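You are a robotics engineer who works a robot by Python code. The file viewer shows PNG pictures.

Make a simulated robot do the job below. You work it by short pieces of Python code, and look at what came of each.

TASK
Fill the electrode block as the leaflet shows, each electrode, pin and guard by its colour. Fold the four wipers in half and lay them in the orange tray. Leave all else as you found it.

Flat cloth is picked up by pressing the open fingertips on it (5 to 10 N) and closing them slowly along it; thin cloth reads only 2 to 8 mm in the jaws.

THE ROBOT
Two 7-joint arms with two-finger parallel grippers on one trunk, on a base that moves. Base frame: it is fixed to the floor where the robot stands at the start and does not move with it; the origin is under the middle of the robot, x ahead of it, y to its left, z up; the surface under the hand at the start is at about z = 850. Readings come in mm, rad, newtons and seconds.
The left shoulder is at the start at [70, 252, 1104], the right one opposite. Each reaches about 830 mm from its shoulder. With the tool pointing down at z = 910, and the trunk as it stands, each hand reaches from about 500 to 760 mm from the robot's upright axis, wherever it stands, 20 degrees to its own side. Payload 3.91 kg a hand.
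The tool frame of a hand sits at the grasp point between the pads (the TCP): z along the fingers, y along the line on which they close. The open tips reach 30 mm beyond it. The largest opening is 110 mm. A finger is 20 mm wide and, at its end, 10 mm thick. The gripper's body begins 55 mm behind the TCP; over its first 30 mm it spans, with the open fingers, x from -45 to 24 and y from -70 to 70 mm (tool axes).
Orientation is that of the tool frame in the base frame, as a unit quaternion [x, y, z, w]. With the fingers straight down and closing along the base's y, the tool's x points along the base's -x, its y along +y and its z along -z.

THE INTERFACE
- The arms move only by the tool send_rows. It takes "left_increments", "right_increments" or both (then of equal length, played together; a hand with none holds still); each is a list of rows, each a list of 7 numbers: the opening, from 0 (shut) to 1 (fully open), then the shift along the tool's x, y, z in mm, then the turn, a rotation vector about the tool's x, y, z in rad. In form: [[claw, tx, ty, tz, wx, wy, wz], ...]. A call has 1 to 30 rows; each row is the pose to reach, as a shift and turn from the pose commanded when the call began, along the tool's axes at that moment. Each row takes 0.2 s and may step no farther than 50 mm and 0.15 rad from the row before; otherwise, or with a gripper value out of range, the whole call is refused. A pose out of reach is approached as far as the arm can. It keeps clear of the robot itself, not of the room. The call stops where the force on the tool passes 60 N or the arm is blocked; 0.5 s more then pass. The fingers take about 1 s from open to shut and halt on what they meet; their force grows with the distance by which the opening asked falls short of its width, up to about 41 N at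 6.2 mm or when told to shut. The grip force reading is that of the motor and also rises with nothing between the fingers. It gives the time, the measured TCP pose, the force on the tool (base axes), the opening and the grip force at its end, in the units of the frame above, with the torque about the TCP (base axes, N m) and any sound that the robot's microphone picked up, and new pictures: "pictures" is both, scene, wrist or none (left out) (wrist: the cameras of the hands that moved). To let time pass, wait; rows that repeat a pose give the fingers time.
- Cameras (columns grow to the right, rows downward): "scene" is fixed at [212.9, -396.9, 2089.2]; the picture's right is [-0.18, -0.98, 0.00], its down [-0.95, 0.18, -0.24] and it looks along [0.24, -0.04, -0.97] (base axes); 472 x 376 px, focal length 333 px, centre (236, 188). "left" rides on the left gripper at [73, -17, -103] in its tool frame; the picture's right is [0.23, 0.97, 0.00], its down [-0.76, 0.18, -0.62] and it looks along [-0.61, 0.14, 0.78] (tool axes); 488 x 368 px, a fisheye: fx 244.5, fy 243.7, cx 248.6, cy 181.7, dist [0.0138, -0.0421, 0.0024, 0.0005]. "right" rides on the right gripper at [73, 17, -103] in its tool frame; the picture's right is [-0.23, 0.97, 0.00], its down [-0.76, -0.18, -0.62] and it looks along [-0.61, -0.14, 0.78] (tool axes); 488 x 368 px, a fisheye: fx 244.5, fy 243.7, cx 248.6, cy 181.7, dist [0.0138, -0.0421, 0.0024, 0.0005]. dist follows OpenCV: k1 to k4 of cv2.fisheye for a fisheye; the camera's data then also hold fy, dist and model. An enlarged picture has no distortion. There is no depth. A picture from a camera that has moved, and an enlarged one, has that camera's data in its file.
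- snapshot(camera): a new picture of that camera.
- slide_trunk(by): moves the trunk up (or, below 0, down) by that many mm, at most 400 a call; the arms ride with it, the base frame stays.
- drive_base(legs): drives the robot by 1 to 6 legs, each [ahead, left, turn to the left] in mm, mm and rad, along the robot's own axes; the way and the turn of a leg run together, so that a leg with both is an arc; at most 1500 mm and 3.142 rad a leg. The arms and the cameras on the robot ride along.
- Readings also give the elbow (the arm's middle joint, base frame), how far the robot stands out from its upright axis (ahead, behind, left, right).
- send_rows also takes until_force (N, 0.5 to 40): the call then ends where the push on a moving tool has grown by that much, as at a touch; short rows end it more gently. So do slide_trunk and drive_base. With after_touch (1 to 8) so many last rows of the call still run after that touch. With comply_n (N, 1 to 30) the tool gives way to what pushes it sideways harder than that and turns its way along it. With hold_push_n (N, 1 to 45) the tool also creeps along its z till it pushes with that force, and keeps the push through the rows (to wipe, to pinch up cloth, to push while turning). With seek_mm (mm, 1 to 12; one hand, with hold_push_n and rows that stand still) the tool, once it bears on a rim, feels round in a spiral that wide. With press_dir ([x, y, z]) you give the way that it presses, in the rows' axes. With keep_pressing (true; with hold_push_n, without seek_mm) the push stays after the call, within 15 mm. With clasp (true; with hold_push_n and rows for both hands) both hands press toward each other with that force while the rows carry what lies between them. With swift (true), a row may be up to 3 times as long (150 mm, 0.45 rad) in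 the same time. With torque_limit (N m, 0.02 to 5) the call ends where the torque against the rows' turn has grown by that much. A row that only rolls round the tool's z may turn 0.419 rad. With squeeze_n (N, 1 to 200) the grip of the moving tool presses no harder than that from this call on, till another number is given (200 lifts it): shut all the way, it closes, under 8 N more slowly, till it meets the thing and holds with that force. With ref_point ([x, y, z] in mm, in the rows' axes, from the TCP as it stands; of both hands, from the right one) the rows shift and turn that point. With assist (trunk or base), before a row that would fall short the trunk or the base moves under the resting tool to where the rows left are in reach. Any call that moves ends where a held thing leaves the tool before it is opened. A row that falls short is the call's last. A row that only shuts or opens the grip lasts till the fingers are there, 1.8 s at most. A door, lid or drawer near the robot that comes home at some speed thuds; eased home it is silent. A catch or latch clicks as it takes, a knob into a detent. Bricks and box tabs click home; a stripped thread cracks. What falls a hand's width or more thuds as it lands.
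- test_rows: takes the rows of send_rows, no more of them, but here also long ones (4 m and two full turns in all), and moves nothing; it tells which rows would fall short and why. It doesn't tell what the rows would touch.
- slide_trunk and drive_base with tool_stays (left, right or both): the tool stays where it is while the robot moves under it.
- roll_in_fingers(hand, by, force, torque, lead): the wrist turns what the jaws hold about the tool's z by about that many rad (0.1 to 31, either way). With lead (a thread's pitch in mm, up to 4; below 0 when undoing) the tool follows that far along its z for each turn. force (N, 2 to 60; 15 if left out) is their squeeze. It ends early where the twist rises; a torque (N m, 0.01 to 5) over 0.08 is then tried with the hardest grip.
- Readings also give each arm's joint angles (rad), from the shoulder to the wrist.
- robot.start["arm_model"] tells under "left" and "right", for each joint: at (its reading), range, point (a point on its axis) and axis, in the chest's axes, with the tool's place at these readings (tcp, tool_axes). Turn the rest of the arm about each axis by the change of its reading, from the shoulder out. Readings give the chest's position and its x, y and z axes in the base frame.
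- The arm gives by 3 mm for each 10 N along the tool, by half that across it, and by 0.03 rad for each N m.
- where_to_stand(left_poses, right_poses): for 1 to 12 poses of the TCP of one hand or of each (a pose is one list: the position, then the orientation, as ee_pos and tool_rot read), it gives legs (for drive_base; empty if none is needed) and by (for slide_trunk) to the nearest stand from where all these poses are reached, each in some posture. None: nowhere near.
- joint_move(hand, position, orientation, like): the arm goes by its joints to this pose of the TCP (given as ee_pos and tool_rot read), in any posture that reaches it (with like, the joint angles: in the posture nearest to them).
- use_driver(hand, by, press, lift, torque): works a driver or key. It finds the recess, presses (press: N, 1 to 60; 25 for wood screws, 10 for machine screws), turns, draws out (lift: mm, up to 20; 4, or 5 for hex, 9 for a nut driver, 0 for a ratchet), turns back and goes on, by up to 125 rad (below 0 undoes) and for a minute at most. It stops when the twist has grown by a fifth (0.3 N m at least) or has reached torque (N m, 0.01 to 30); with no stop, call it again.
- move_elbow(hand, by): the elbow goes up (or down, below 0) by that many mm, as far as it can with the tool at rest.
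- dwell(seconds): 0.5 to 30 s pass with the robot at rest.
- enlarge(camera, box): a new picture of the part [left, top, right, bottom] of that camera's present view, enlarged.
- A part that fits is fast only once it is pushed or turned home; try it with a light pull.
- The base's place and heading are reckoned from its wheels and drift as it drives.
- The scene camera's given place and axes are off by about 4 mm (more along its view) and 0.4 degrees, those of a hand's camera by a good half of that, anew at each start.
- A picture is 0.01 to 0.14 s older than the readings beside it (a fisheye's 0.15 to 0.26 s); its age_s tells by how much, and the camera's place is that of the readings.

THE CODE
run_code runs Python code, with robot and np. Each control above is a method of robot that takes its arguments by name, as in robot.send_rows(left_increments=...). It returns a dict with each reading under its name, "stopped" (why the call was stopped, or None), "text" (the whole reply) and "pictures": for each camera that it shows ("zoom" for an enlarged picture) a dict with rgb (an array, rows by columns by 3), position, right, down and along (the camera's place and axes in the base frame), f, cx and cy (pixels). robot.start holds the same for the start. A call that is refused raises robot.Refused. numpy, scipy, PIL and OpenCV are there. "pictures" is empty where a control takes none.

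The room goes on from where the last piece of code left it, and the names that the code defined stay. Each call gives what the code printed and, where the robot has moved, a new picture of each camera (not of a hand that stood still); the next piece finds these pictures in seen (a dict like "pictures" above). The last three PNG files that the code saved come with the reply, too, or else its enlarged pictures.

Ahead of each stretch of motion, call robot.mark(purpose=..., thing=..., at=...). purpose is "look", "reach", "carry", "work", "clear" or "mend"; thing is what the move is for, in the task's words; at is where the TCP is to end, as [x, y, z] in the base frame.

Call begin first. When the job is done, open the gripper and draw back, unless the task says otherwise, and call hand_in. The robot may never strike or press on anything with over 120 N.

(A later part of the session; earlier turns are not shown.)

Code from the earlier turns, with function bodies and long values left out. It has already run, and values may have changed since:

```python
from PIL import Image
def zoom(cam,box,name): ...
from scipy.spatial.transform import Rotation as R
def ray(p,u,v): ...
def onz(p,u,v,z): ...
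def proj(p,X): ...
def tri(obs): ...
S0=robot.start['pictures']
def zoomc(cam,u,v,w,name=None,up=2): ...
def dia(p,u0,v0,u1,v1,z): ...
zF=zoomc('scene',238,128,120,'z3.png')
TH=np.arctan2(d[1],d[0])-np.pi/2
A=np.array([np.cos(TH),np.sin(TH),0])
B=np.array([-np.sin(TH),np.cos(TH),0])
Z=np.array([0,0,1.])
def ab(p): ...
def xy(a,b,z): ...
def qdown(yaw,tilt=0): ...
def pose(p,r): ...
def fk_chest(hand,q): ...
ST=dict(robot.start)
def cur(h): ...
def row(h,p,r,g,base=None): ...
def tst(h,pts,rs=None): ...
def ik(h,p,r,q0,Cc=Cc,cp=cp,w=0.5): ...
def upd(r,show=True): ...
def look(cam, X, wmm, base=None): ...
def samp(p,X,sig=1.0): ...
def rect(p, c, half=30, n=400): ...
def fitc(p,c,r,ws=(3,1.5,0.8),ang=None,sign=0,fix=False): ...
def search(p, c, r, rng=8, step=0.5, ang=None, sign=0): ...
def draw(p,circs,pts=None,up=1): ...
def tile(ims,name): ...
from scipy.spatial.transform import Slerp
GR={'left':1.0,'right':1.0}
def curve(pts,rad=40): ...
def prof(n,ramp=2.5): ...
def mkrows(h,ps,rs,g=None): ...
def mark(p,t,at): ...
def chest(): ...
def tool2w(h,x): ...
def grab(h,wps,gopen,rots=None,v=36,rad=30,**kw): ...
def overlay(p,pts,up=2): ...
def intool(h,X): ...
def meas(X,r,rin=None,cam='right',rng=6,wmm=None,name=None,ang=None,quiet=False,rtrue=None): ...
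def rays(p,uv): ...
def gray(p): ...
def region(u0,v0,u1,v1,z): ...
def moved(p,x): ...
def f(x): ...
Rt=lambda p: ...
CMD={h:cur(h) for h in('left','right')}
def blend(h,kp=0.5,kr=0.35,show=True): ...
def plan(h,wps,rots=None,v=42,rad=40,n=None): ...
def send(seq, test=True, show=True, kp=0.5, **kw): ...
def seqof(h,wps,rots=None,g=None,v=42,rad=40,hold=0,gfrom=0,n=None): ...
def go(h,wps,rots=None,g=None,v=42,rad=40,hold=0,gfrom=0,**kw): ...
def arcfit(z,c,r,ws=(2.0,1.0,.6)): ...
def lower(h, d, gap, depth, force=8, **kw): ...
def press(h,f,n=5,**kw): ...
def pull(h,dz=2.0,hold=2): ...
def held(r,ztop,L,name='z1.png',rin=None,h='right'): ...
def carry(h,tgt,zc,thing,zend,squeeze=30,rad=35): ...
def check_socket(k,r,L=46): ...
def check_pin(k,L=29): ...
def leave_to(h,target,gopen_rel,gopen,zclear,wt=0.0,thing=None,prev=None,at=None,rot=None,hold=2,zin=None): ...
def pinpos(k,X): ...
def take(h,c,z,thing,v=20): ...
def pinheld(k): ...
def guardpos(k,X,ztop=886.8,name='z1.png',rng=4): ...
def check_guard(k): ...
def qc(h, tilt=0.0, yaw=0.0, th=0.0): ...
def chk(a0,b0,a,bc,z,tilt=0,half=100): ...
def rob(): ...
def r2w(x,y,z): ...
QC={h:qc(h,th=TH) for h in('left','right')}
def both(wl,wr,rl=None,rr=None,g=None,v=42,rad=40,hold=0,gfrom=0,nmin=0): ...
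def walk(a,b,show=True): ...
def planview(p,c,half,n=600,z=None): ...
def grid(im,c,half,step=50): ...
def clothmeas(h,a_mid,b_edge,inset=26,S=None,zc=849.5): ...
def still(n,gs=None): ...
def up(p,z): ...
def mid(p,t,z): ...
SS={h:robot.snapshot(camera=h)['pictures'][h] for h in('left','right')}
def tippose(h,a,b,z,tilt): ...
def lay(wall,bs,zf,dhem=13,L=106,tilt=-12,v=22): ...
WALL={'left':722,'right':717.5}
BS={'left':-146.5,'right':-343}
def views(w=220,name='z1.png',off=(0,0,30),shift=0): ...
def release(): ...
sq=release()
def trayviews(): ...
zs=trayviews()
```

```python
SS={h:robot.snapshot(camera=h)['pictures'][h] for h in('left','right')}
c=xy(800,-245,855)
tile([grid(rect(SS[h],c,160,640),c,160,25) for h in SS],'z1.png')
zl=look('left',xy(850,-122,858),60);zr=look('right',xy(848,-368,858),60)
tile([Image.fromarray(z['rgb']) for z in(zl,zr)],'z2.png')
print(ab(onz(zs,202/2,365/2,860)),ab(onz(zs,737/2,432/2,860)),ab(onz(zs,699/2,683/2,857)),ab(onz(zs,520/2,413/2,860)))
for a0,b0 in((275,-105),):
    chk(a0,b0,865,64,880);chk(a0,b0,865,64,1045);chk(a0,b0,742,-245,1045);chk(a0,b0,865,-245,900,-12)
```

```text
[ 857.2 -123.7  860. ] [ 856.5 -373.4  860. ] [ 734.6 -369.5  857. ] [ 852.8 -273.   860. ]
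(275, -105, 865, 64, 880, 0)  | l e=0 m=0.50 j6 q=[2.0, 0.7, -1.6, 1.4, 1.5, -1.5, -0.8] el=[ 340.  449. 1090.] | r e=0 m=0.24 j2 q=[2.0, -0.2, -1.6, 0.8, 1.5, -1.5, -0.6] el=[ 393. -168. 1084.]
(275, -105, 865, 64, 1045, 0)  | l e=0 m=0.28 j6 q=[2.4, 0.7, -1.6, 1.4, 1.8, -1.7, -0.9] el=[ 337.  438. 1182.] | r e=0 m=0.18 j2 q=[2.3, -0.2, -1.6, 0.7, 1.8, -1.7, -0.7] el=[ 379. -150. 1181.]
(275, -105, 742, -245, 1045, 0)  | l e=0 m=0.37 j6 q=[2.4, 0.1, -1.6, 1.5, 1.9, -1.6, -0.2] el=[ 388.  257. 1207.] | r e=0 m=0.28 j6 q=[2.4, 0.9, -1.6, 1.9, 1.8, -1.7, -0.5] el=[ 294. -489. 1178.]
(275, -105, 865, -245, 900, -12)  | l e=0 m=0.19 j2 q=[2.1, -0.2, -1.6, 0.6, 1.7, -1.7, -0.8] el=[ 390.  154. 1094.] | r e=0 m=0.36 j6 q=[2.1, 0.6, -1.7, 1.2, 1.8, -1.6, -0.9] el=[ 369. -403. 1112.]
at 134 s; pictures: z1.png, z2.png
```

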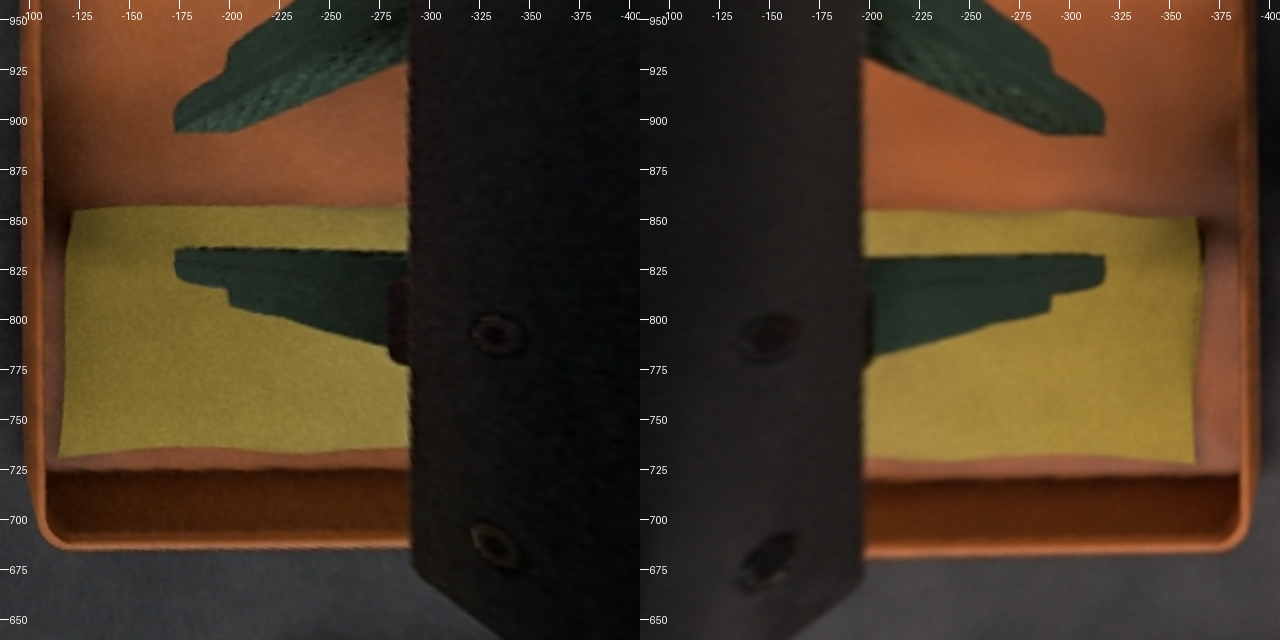

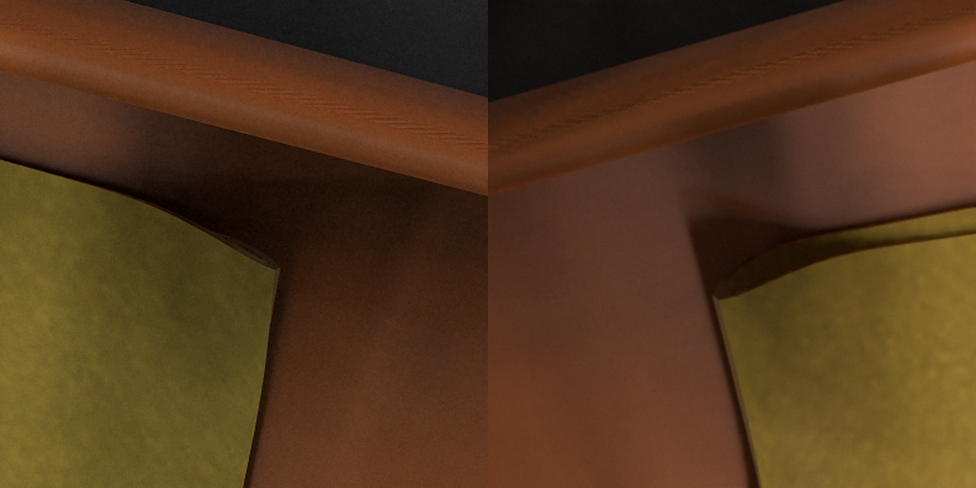

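```python
def goto_cloth(name,am,bl,br,a0,b0,z=972,v=42):
    mark('reach',name,xy(am-4,br,880))
    tl=r2w(am-a0,bl-b0,z);tr=r2w(am-4-a0,br-b0,z)
    send(both([tl],[tr],QC['left'],QC['right'],g=46/110,v=v),show=False)
    walk(a0,b0);upd(robot.dwell(seconds=0.5),False)
    SS={h:robot.snapshot(camera=h)['pictures'][h] for h in('left','right')}
    c=xy(am,(bl+br)/2,849)
    tile([grid(rect(SS[h],c,180,600),c,180) for h in SS],'z1.png');return SS
SS=goto_cloth('pink wiper',864,161,-35,275,-107)
PP={'left':clothmeas('left',864,187,S=SS['left']),'right':clothmeas('right',860,-60,S=SS['right'])}
zs=zoomc('scene',238,130,110,'z2.png')
```

```text
t=137.7 stop=None
  l ab=[864.5 161.4 970.8] F=[ 0.3 -0.1  0.3] gap=46.0 gf=0.0
  r ab=[860.7 -35.2 971.4] F=[0.3 0.1 0. ] gap=46.4 gf=0.2
  stand [ 272.7 -104.9    0. ] 0.16
left side 188.5 near 742.0 far 989.0 len 247.0 mid 865.5
right side -63.0 near 732.5 far 983.5 len 251.0 mid 858.0
at 138 s; pictures: scene, right, left, z1.png, z2.png
```

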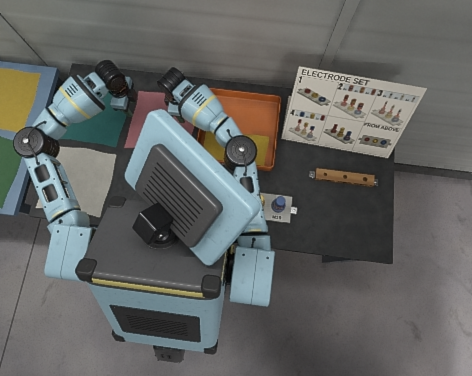

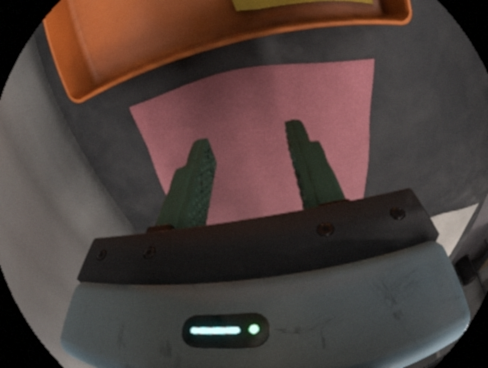

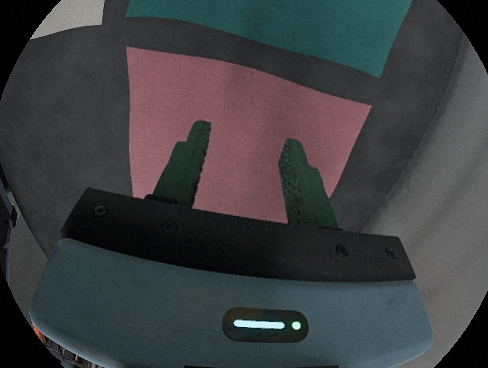

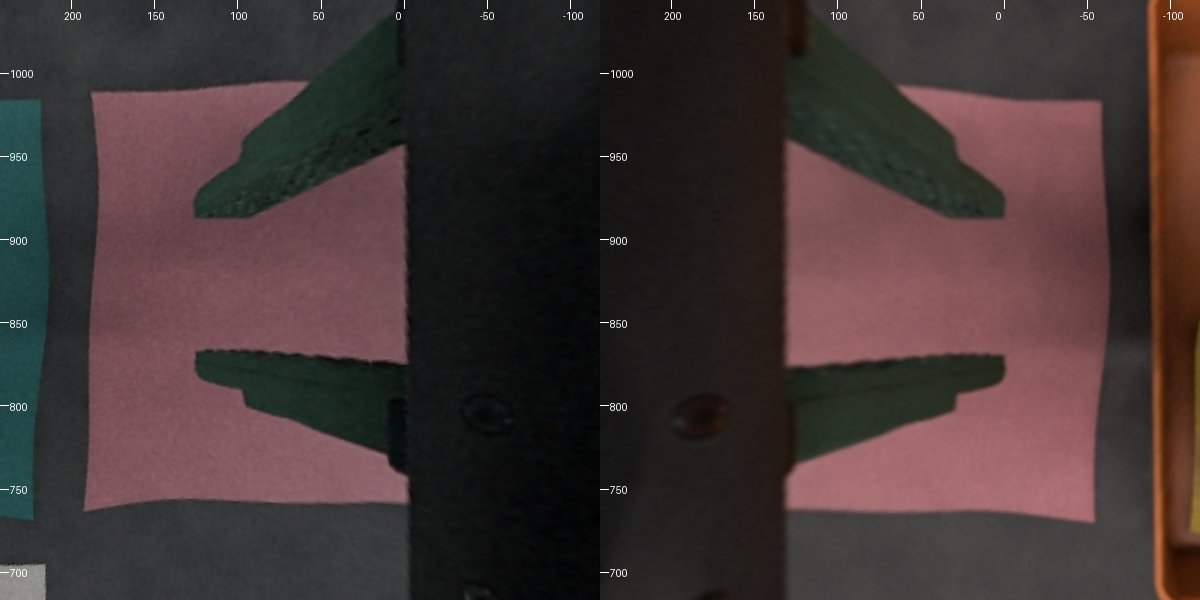

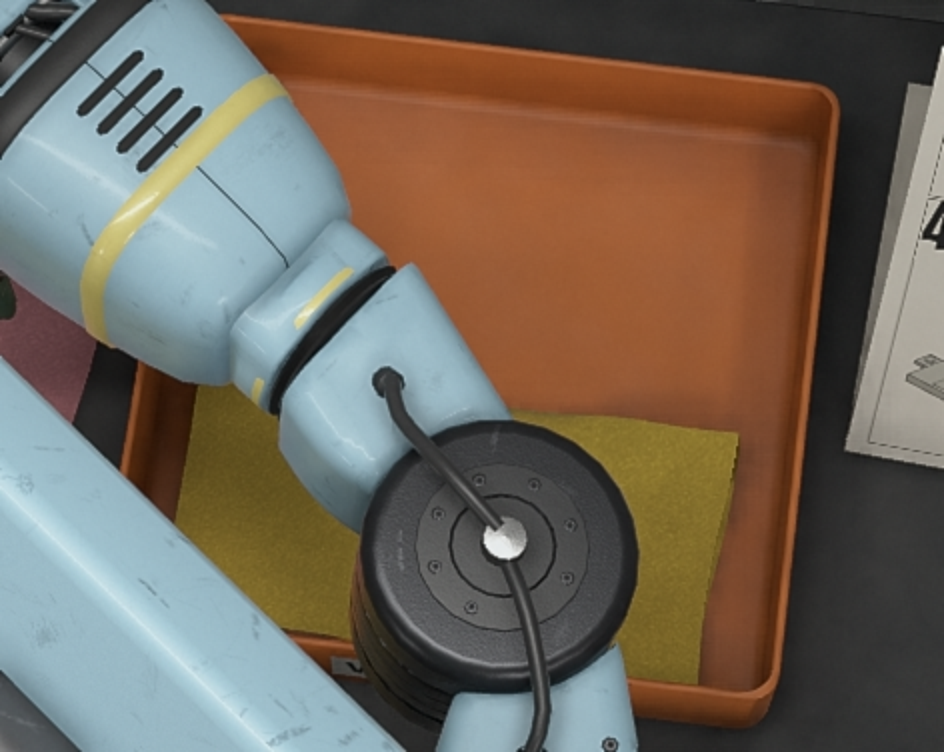

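```python
def pinch(name,PP):
    mark('reach',name,PP['right']+Z*881)
    send(both([PP['left']+Z*925,PP['left']+Z*886],[PP['right']+Z*925,PP['right']+Z*886],QC['left'],QC['right'],v=32,rad=30),show=False)
    mark('work',name,PP['right']+Z*881)
    send(still(5),hold_push_n=7,test=False)
    assert min(ST['left_ft_force'][2],ST['right_ft_force'][2])>4.5
    gs=list(np.array([40,33,26,19,13,6,0])/110)
    send(still(len(gs),gs),hold_push_n=7,test=False)
    tile([Image.fromarray(look(h,tool2w(h,[0,0,25]),120)['rgb']) for h in('left','right')],'z1.png')
pinch('pink wiper',PP)
```

```text
t=140.6 stop=None
  l ab=[866.9 160.4 881. ] F=[0.1 0.6 7.9] gap=46.0 gf=0.1
  r ab=[859.5 -39.2 880.2] F=[1.1 0.  7.8] gap=46.4 gf=0.1 left joints allow a turn about the tool's z of: [2.094, -3.84] right joints allow a turn about the tool's z of: [3.491, -2.443]
  l told-cmd [0. 0. 0.] rot mrad [ 2.9 -0.5  1.2] tilt vs down [    1.8     2.5 -1569. ]
  r told-cmd [0. 0. 0.] rot mrad [ 2.4 -0.1  2.1] tilt vs down [   2.5   -1.8 1572.6]
t=143.8 stop=None
  l ab=[866.5 159.9 880.8] F=[0.  0.5 6.7] gap=2.1 gf=41.0
  r ab=[857.4 -38.7 880.1] F=[-2.2  1.5  7.1] gap=2.2 gf=41.3 left joints allow a turn about the tool's z of: [2.094, -3.84] right joints allow a turn about the tool's z of: [3.491, -2.443]
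  l told-cmd [0. 0. 0.] rot mrad [ 3.5 -1.5 -4.8] tilt vs down [    4.      2.9 -1574.6]
  r told-cmd [0. 0. 0.] rot mrad [4.3 0.4 1.4] tilt vs down [   5.1   -3.7 1572.6]
at 144 s; pictures: scene, right, left, z1.png
```

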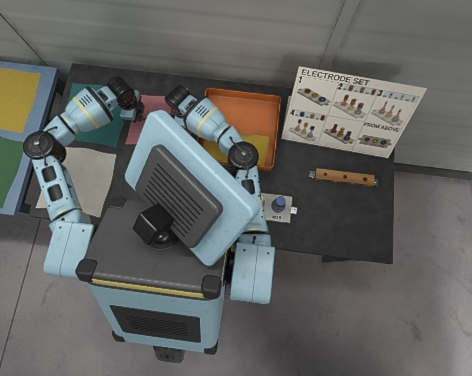

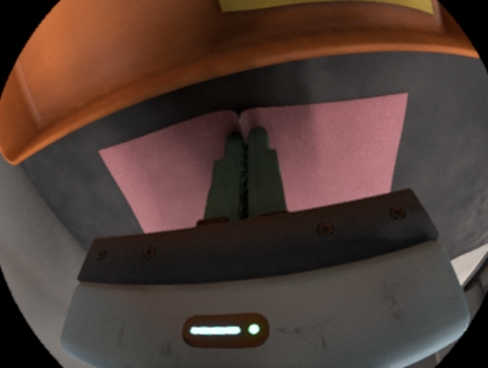

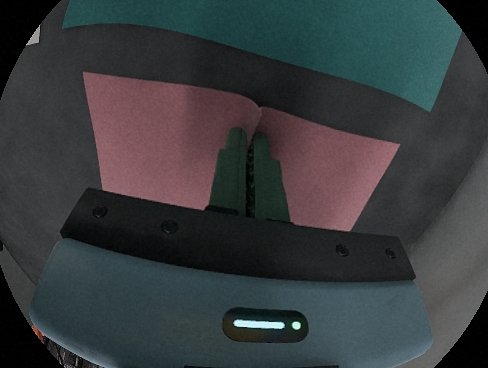

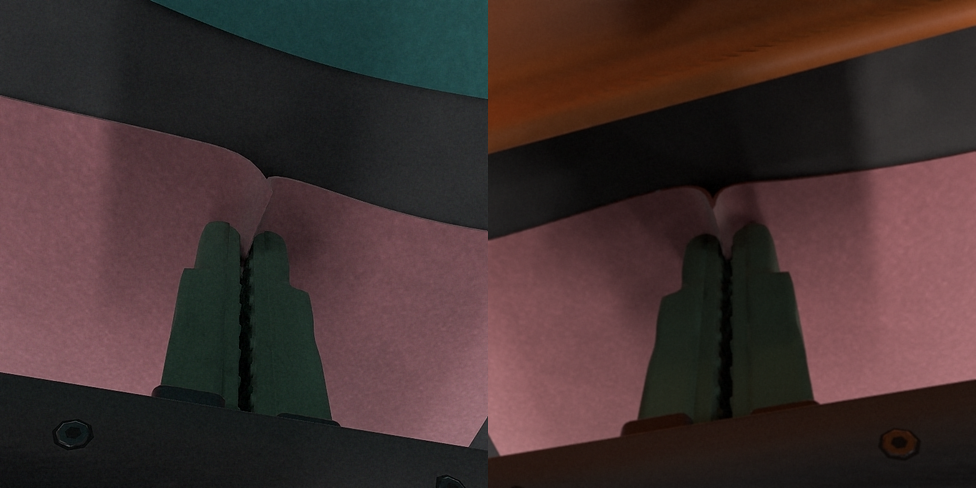

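```python
def unload():
    for h in('left','right'): CMD[h]=(cur(h)[0]-Z*ST[h+'_ft_force'][2]/2.1,CMD[h][1])
    pl,pr=cur('left')[0],cur('right')[0];return pl,pr,ab(pl-pr)[1]-1.5
pl,pr,sep=unload();print(sep)
tl=xy(742,-245+sep/2,1046);tr=xy(737.5,-245-sep/2,1046)
sq=both([up(pl,975),up(pl-A*25,1050),tl],[up(pr,975),up(pr-A*25,1050),tr],QC['left'],QC['right'],v=32,rad=[30,35],hold=2)
print(len(sq['left']))
mark('carry','pink wiper',xy(845,ab(tr)[1],897))
r=send(sq)
def traymeas(show=True):
    SS={h:robot.snapshot(camera=h)['pictures'][h] for h in('left','right')};out={}
    for h,sg in(('left',1),('right',-1)):
        p=ab(cur(h)[0]);S_=SS[h]
        def orange(X):
            c=samp(S_,X,0.5);return (c[:,0]-c[:,2])/(c.sum(1)+20)
        t=np.arange(690,750,0.5);res=[]
        for db in(-10,0,10):
            o=orange(np.stack([xy(a,p[1]+sg*10+db,896) for a in t]));res.append(t[np.argmax(o>0.5*(o[:10].mean()+o.max()))])
        near=np.median(res)
        t=-245+sg*np.arange(185,120,-0.5);res=[]
        for a in(780,800,820):
            o=orange(np.stack([xy(a,b,896) for b in t]));res.append(t[np.argmax(o>0.5*(o[:10].mean()+o.max()))])
        out[h]=(near,np.median(res));print(h,'outer near %.1f side %.1f'%out[h])
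    c=xy(820,-245,896);tile([grid(rect(SS[h],c,180,600),c,180,25) for h in SS],'z2.png')
    return out
TM=traymeas();views(w=150,off=(10,0,80))
```

```text
197.1438071033871
20
t=147.9 stop=None
  l ab=[ 743.1 -146.2 1045.7] F=[ 0.2 -0.3  0. ] gap=2.1 gf=41.0
  r ab=[ 738.3 -343.8 1045.5] F=[ 0.1  0.2 -0.2] gap=2.2 gf=41.1 left joints allow a turn about the tool's z of: [2.793, -3.491] right joints allow a turn about the tool's z of: [3.491, -2.443]
  l told-cmd [ 1.1  0.2 -0.3] rot mrad [-1.2 -1.6 -1. ] tilt vs down [    0.3    -2.2 -1571.8]
  r told-cmd [ 0.8 -0.2 -0.5] rot mrad [2.8 0.4 1.8] tilt vs down [   2.5   -1.8 1572.6]
left outer near 717.0 side -94.0
right outer near 715.0 side -396.0
at 149 s; pictures: scene, right, left, z2.png, z1.png
```

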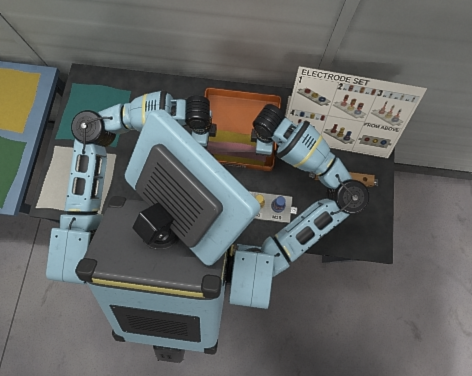

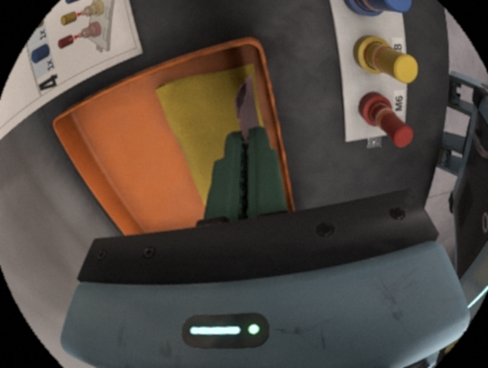

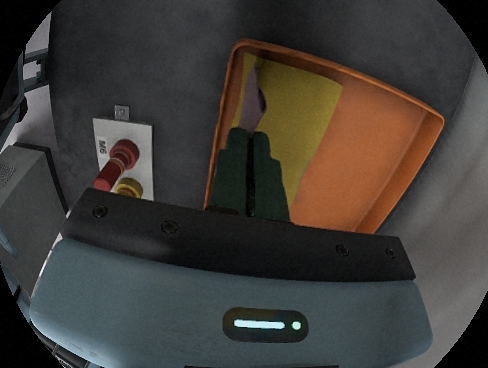

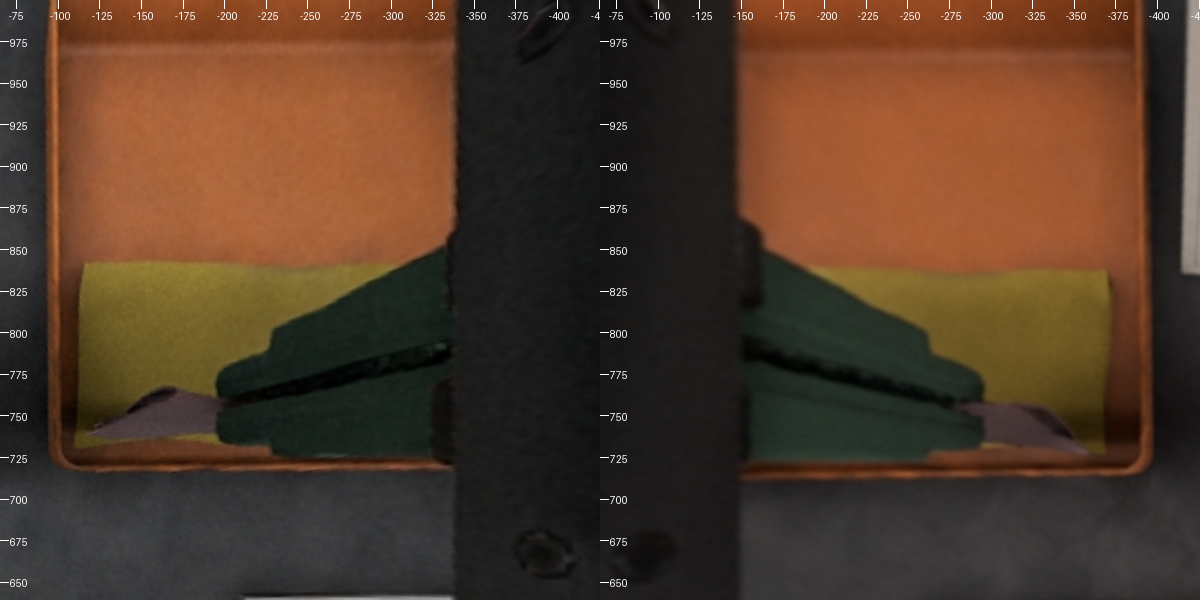

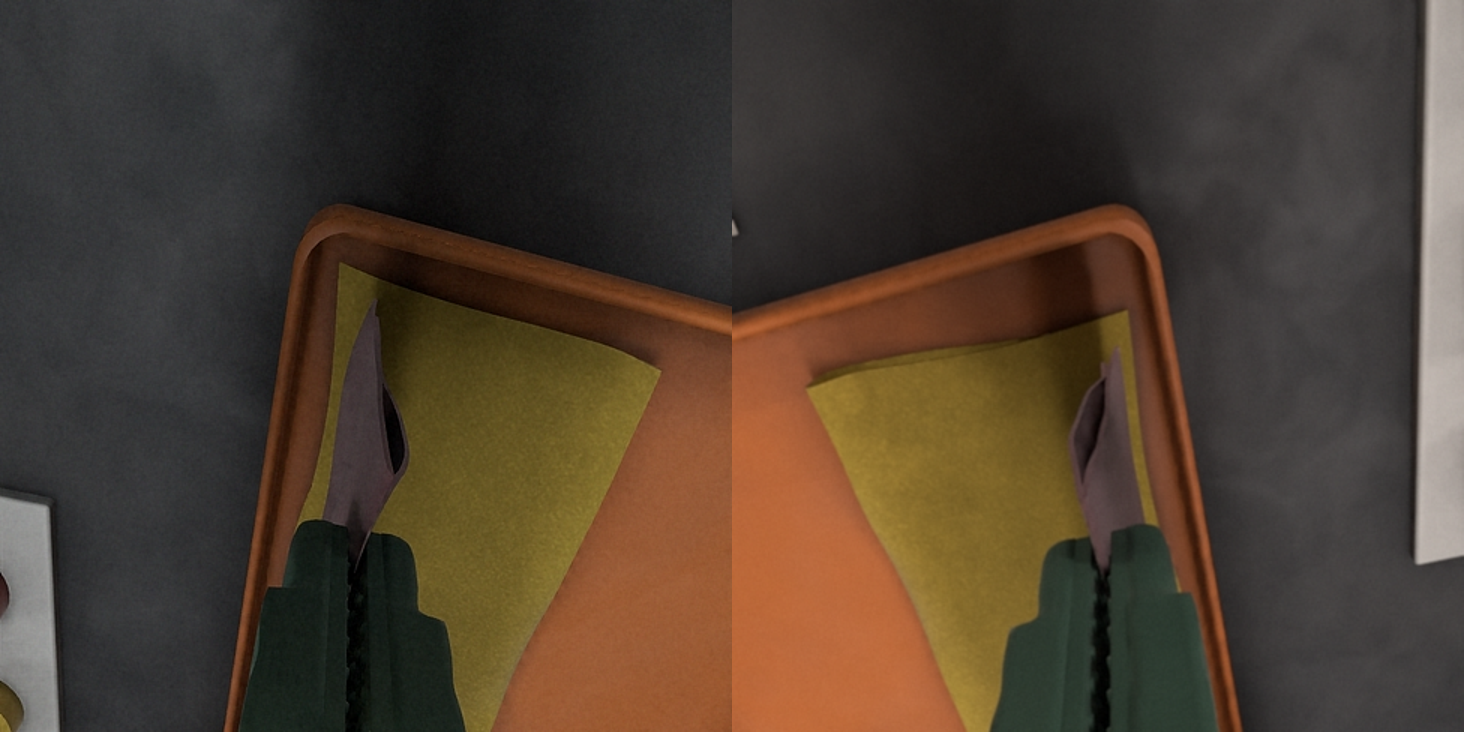

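```python
def bs_from(TM,sep):
    c=(TM['left'][1]+TM['right'][1])/2;return {'left':c+sep/2-0.5,'right':c-sep/2-0.5}
WALL={h:TM[h][0]+4 for h in TM}
sq=lay(WALL,bs_from(TM,sep),857,dhem=18);print(len(sq['left']))
mark('carry','pink wiper',sq['right'][-1][0])
r=send(sq)
views(w=130,shift=-30);zs=zoomc('scene',238,130,110,'z2.png')
```

```text
13
t=151.7 stop=None
  l ab=[ 851.1 -145.9  898.4] F=[ 0.4 -0.3  1.5] gap=2.1 gf=41.2
  r ab=[ 849.8 -344.1  898.5] F=[-0.1 -0.1  0.2] gap=2.2 gf=40.9 left joints allow a turn about the tool's z of: [2.269, -3.665] right joints allow a turn about the tool's z of: [3.84, -2.094]
  l told-cmd [-0.2  1.   0.1] rot mrad [-1.4 -0.2  0.2] tilt vs down [ -165.4   163.2 -1564.5]
  r told-cmd [ 0.6 -0.   0.2] rot mrad [-2.4 -4.6 -2.5] tilt vs down [ 159.   162.4 1562. ]
at 152 s; pictures: scene, right, left, z1.png, z2.png
```

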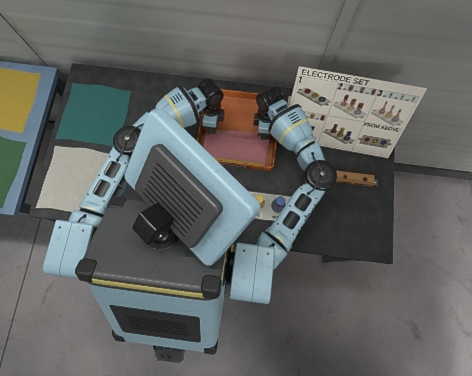

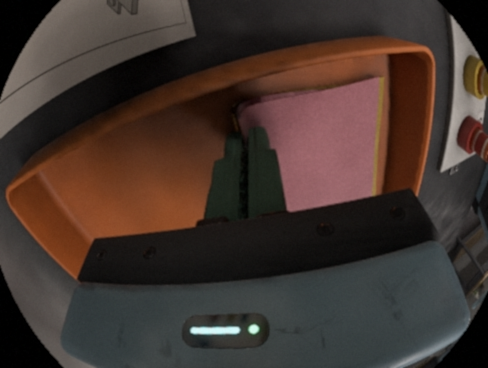

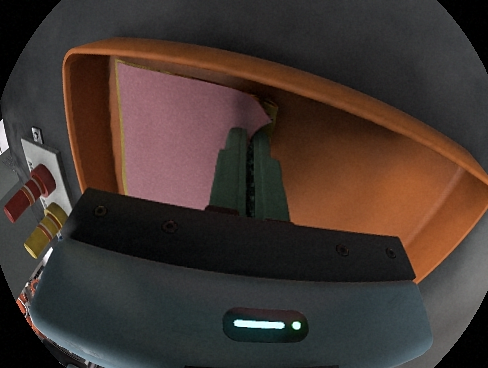

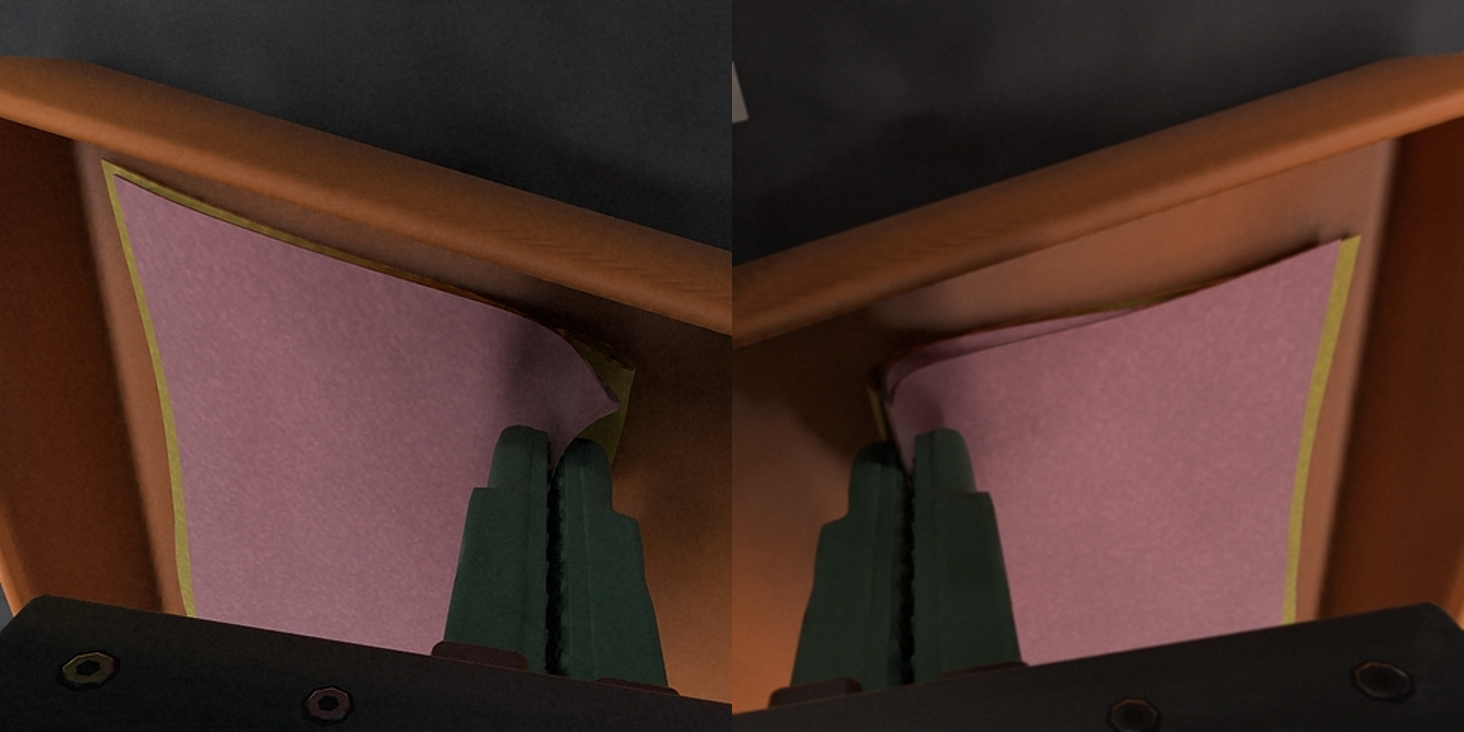

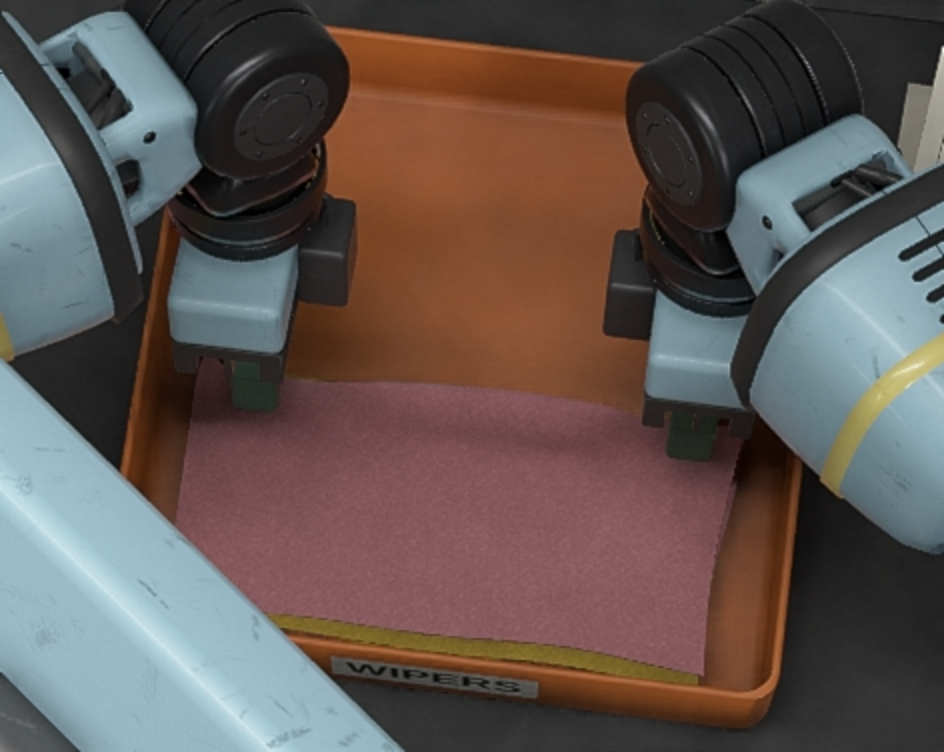

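```python
def release(z0=3):
    sq={}
    for h in('left','right'):
        p,r=CMD[h];top=p+A*10+Z*66
        s=[(p+A*1+Z*z0,r,14/110),(p+A*5+Z*(z0+2),r,24/110),(p+A*12+Z*(z0+4),r,24/110),(p+A*17+Z*(z0+12),r,24/110)]
        sl=Slerp([0,1],R.concatenate([r,QC[h]]))
        s+=[(p+A*17+Z*35,sl(.35),24/110),(p+A*13+Z*57,sl(.8),30/110),(top,sl(1),36/110),(top,sl(1),36/110)]
        sq[h]=s
    return sq
sq=release();mark('clear','pink wiper',sq['right'][-1][0])
r=send(sq);zs=trayviews()
```

```text
t=153.8 stop=None
  l ab=[ 861.9 -146.3  964.7] F=[ 0.1 -0.1  0.2] gap=36.1 gf=0.0
  r ab=[ 859.5 -344.   964.3] F=[ 0.1  0.  -0.2] gap=36.1 gf=0.1 left joints allow a turn about the tool's z of: [2.443, -3.491] right joints allow a turn about the tool's z of: [3.665, -2.094]
  l told-cmd [0.8 0.1 0.3] rot mrad [ 5.1  3.7 -1. ] tilt vs down [    1.2     6.9 -1571.8]
  r told-cmd [-0.1  0.1 -0.1] rot mrad [-1.6  1.2 -1. ] tilt vs down [  -0.3    2.2 1569.8]
at 154 s; pictures: scene, right, left, z1.png, z2.png
```

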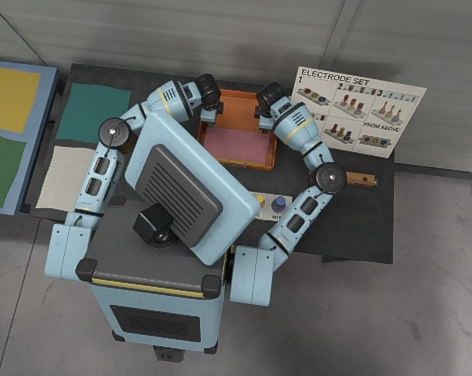

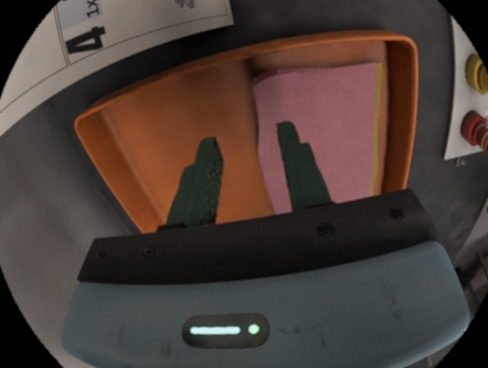

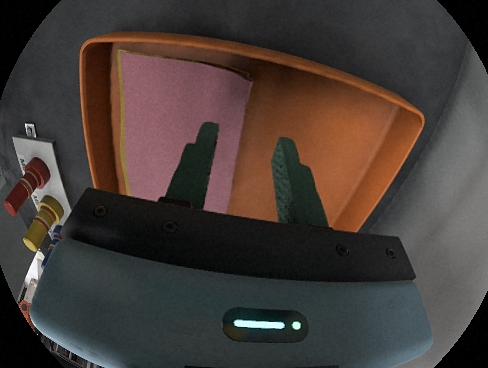

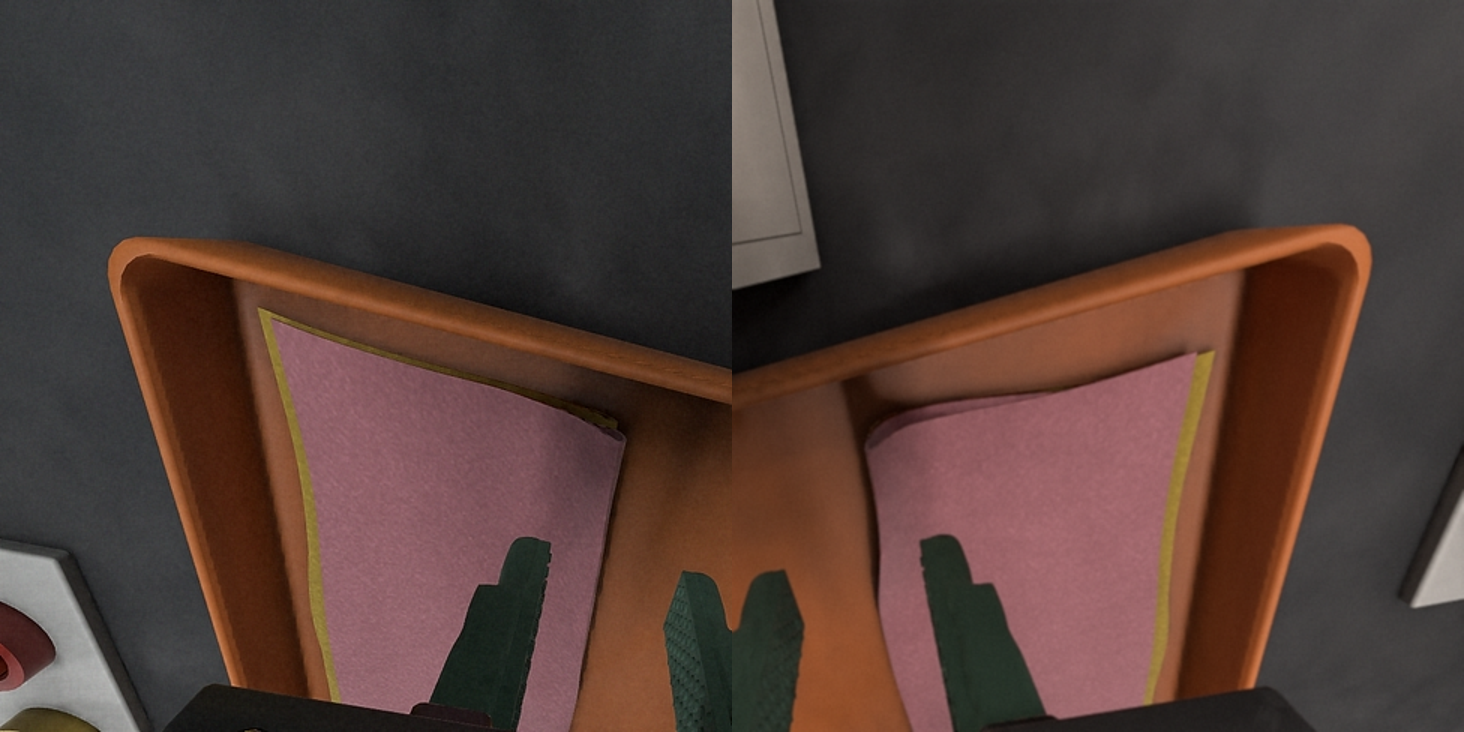

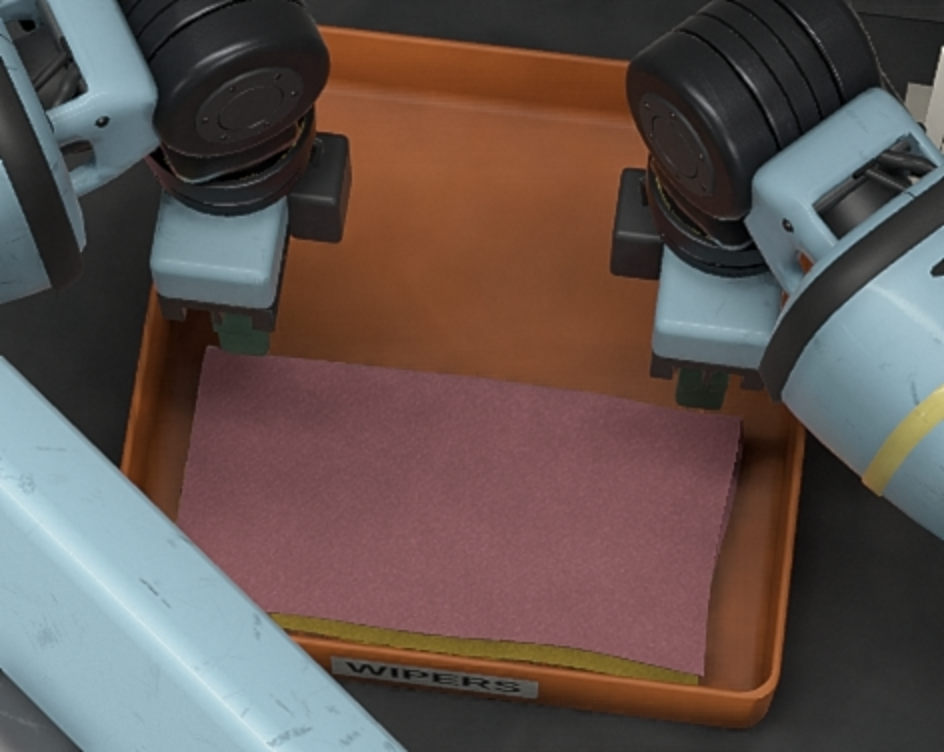

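```python
zl=look('left',xy(855,-125,868),70);zr=look('right',xy(853,-366,868),70)
tile([Image.fromarray(z['rgb']).resize((732,732),Image.BICUBIC) for z in(zl,zr)],'z1.png')
SS={h:robot.snapshot(camera=h)['pictures'][h] for h in('left','right')}
c=xy(800,-245,860)
tile([grid(rect(SS[h],c,160,640),c,160,25) for h in SS],'z2.png')
for z in(858,868,878,888): print(z,ab(onz(zs,207/2,348/2,z)),ab(onz(zs,480/2,378/2,z)),ab(onz(zs,742/2,418/2,z)),'hem',ab(onz(zs,704/2,675/2,z)))
```

```text
858 [ 866.8 -124.4  858. ] [ 868.5 -252.3  858. ] [ 864.6 -375.   858. ] hem [ 738.3 -371.3  858. ]
868 [ 862.4 -126.   868. ] [ 864.1 -252.8  868. ] [ 860.2 -374.5  868. ] hem [ 734.9 -370.8  868. ]
878 [ 858.  -127.5  878. ] [ 859.7 -253.3  878. ] [ 855.8 -374.   878. ] hem [ 731.6 -370.3  878. ]
888 [ 853.6 -129.   888. ] [ 855.3 -253.8  888. ] [ 851.4 -373.5  888. ] hem [ 728.2 -369.9  888. ]
at 154 s; pictures: z1.png, z2.png
```

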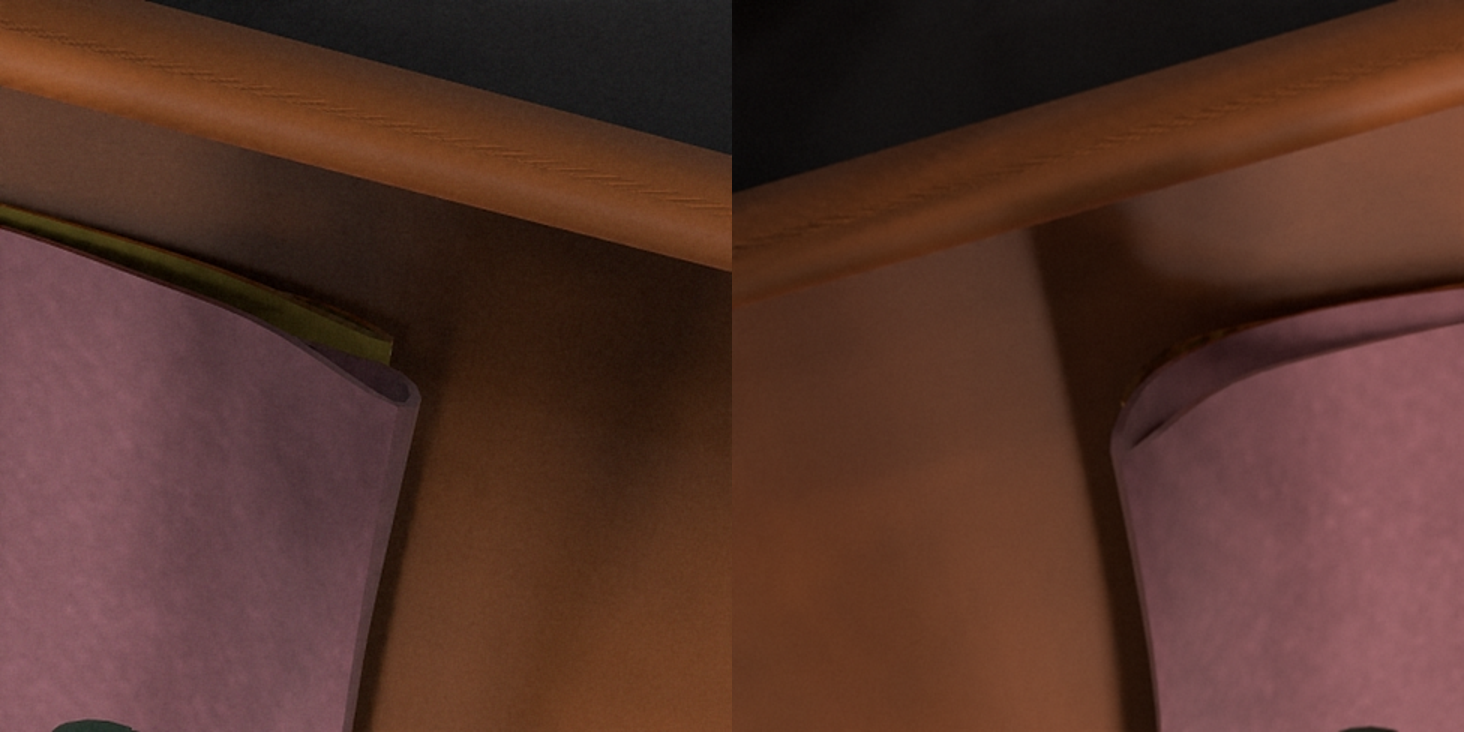

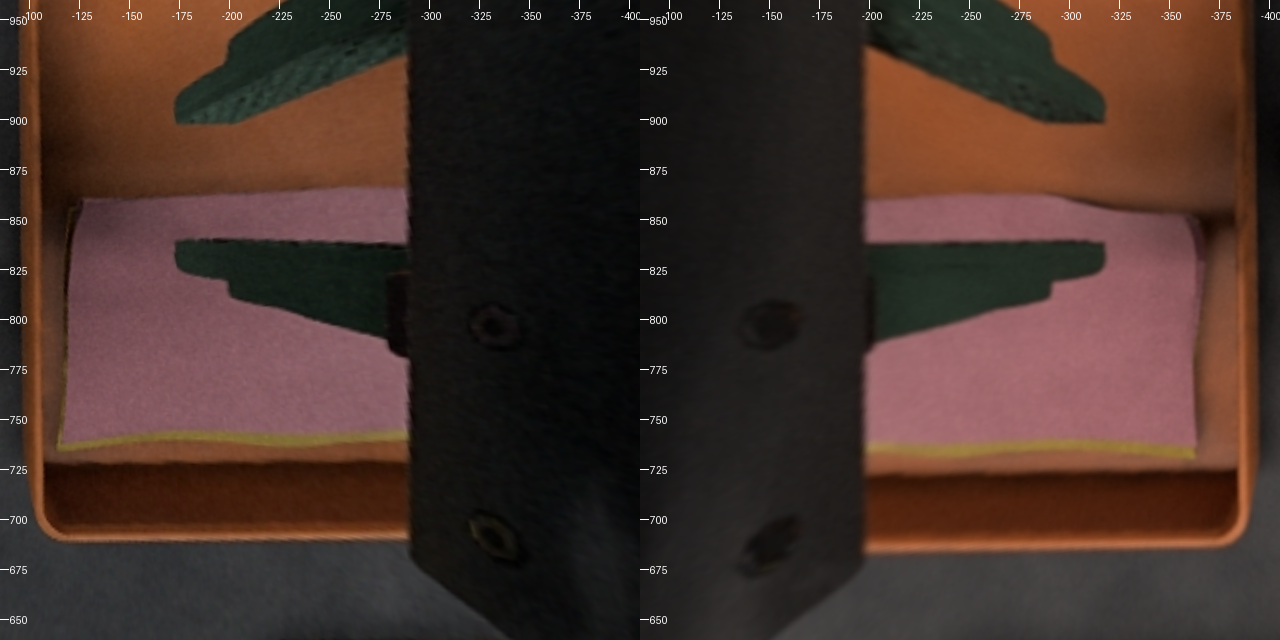

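```python
sq={}
for h,a1 in(('left',876),('right',872)):
    b=ab(CMD[h][0])[1];q=QC[h];g=GR[h]
    pts=[(a1-15,952),(a1-17,932),(a1-12,914),(a1-4,901),(a1,893),(a1,890.5),(a1,890.5),(a1,897),(a1-4,920),(a1-10,948),(a1-14,964),(a1-14,964),(a1-14,964)]
    sq[h]=[(xy(a,b,z),q,g) for a,z in pts]
mark('work','pink wiper',sq['right'][5][0])
r=send({h:s[:7] for h,s in sq.items()},kp=0)
mark('clear','pink wiper',sq['right'][-1][0])
r=send({h:s[7:] for h,s in sq.items()},show=False)
def stackviews():
    zs=zoomc('scene',238,130,110,'z3.png')
    zl=look('left',xy(855,-125,868),80);zr=look('right',xy(853,-366,868),80)
    tile([Image.fromarray(z['rgb']) for z in(zl,zr)],'z1.png')
    SS={h:robot.snapshot(camera=h)['pictures'][h] for h in('left','right')}
    c=xy(800,-245,860)
    tile([grid(rect(SS[h],c,160,640),c,160,25) for h in SS],'z2.png');return zs
zs=stackviews()
```

```text
t=155.4 stop=None
  l ab=[ 875.8 -146.3  890.1] F=[0.4 0.1 0.6] gap=36.1 gf=0.1
  r ab=[ 872.6 -344.7  890.6] F=[0.1 0.  0. ] gap=36.1 gf=0.0 left joints allow a turn about the tool's z of: [2.269, -3.665] right joints allow a turn about the tool's z of: [3.84, -2.094]
  l told-cmd [-0.2  0.  -0.4] rot mrad [-6.   1.9 -1. ] tilt vs down [   -6.2    -3.2 -1571.8]
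  r told-cmd [ 0.6 -0.7  0.1] rot mrad [ 0.   0.  -3.8] tilt vs down [   0.    0. 1567.]
at 157 s; pictures: scene, z3.png, z1.png, z2.png
```

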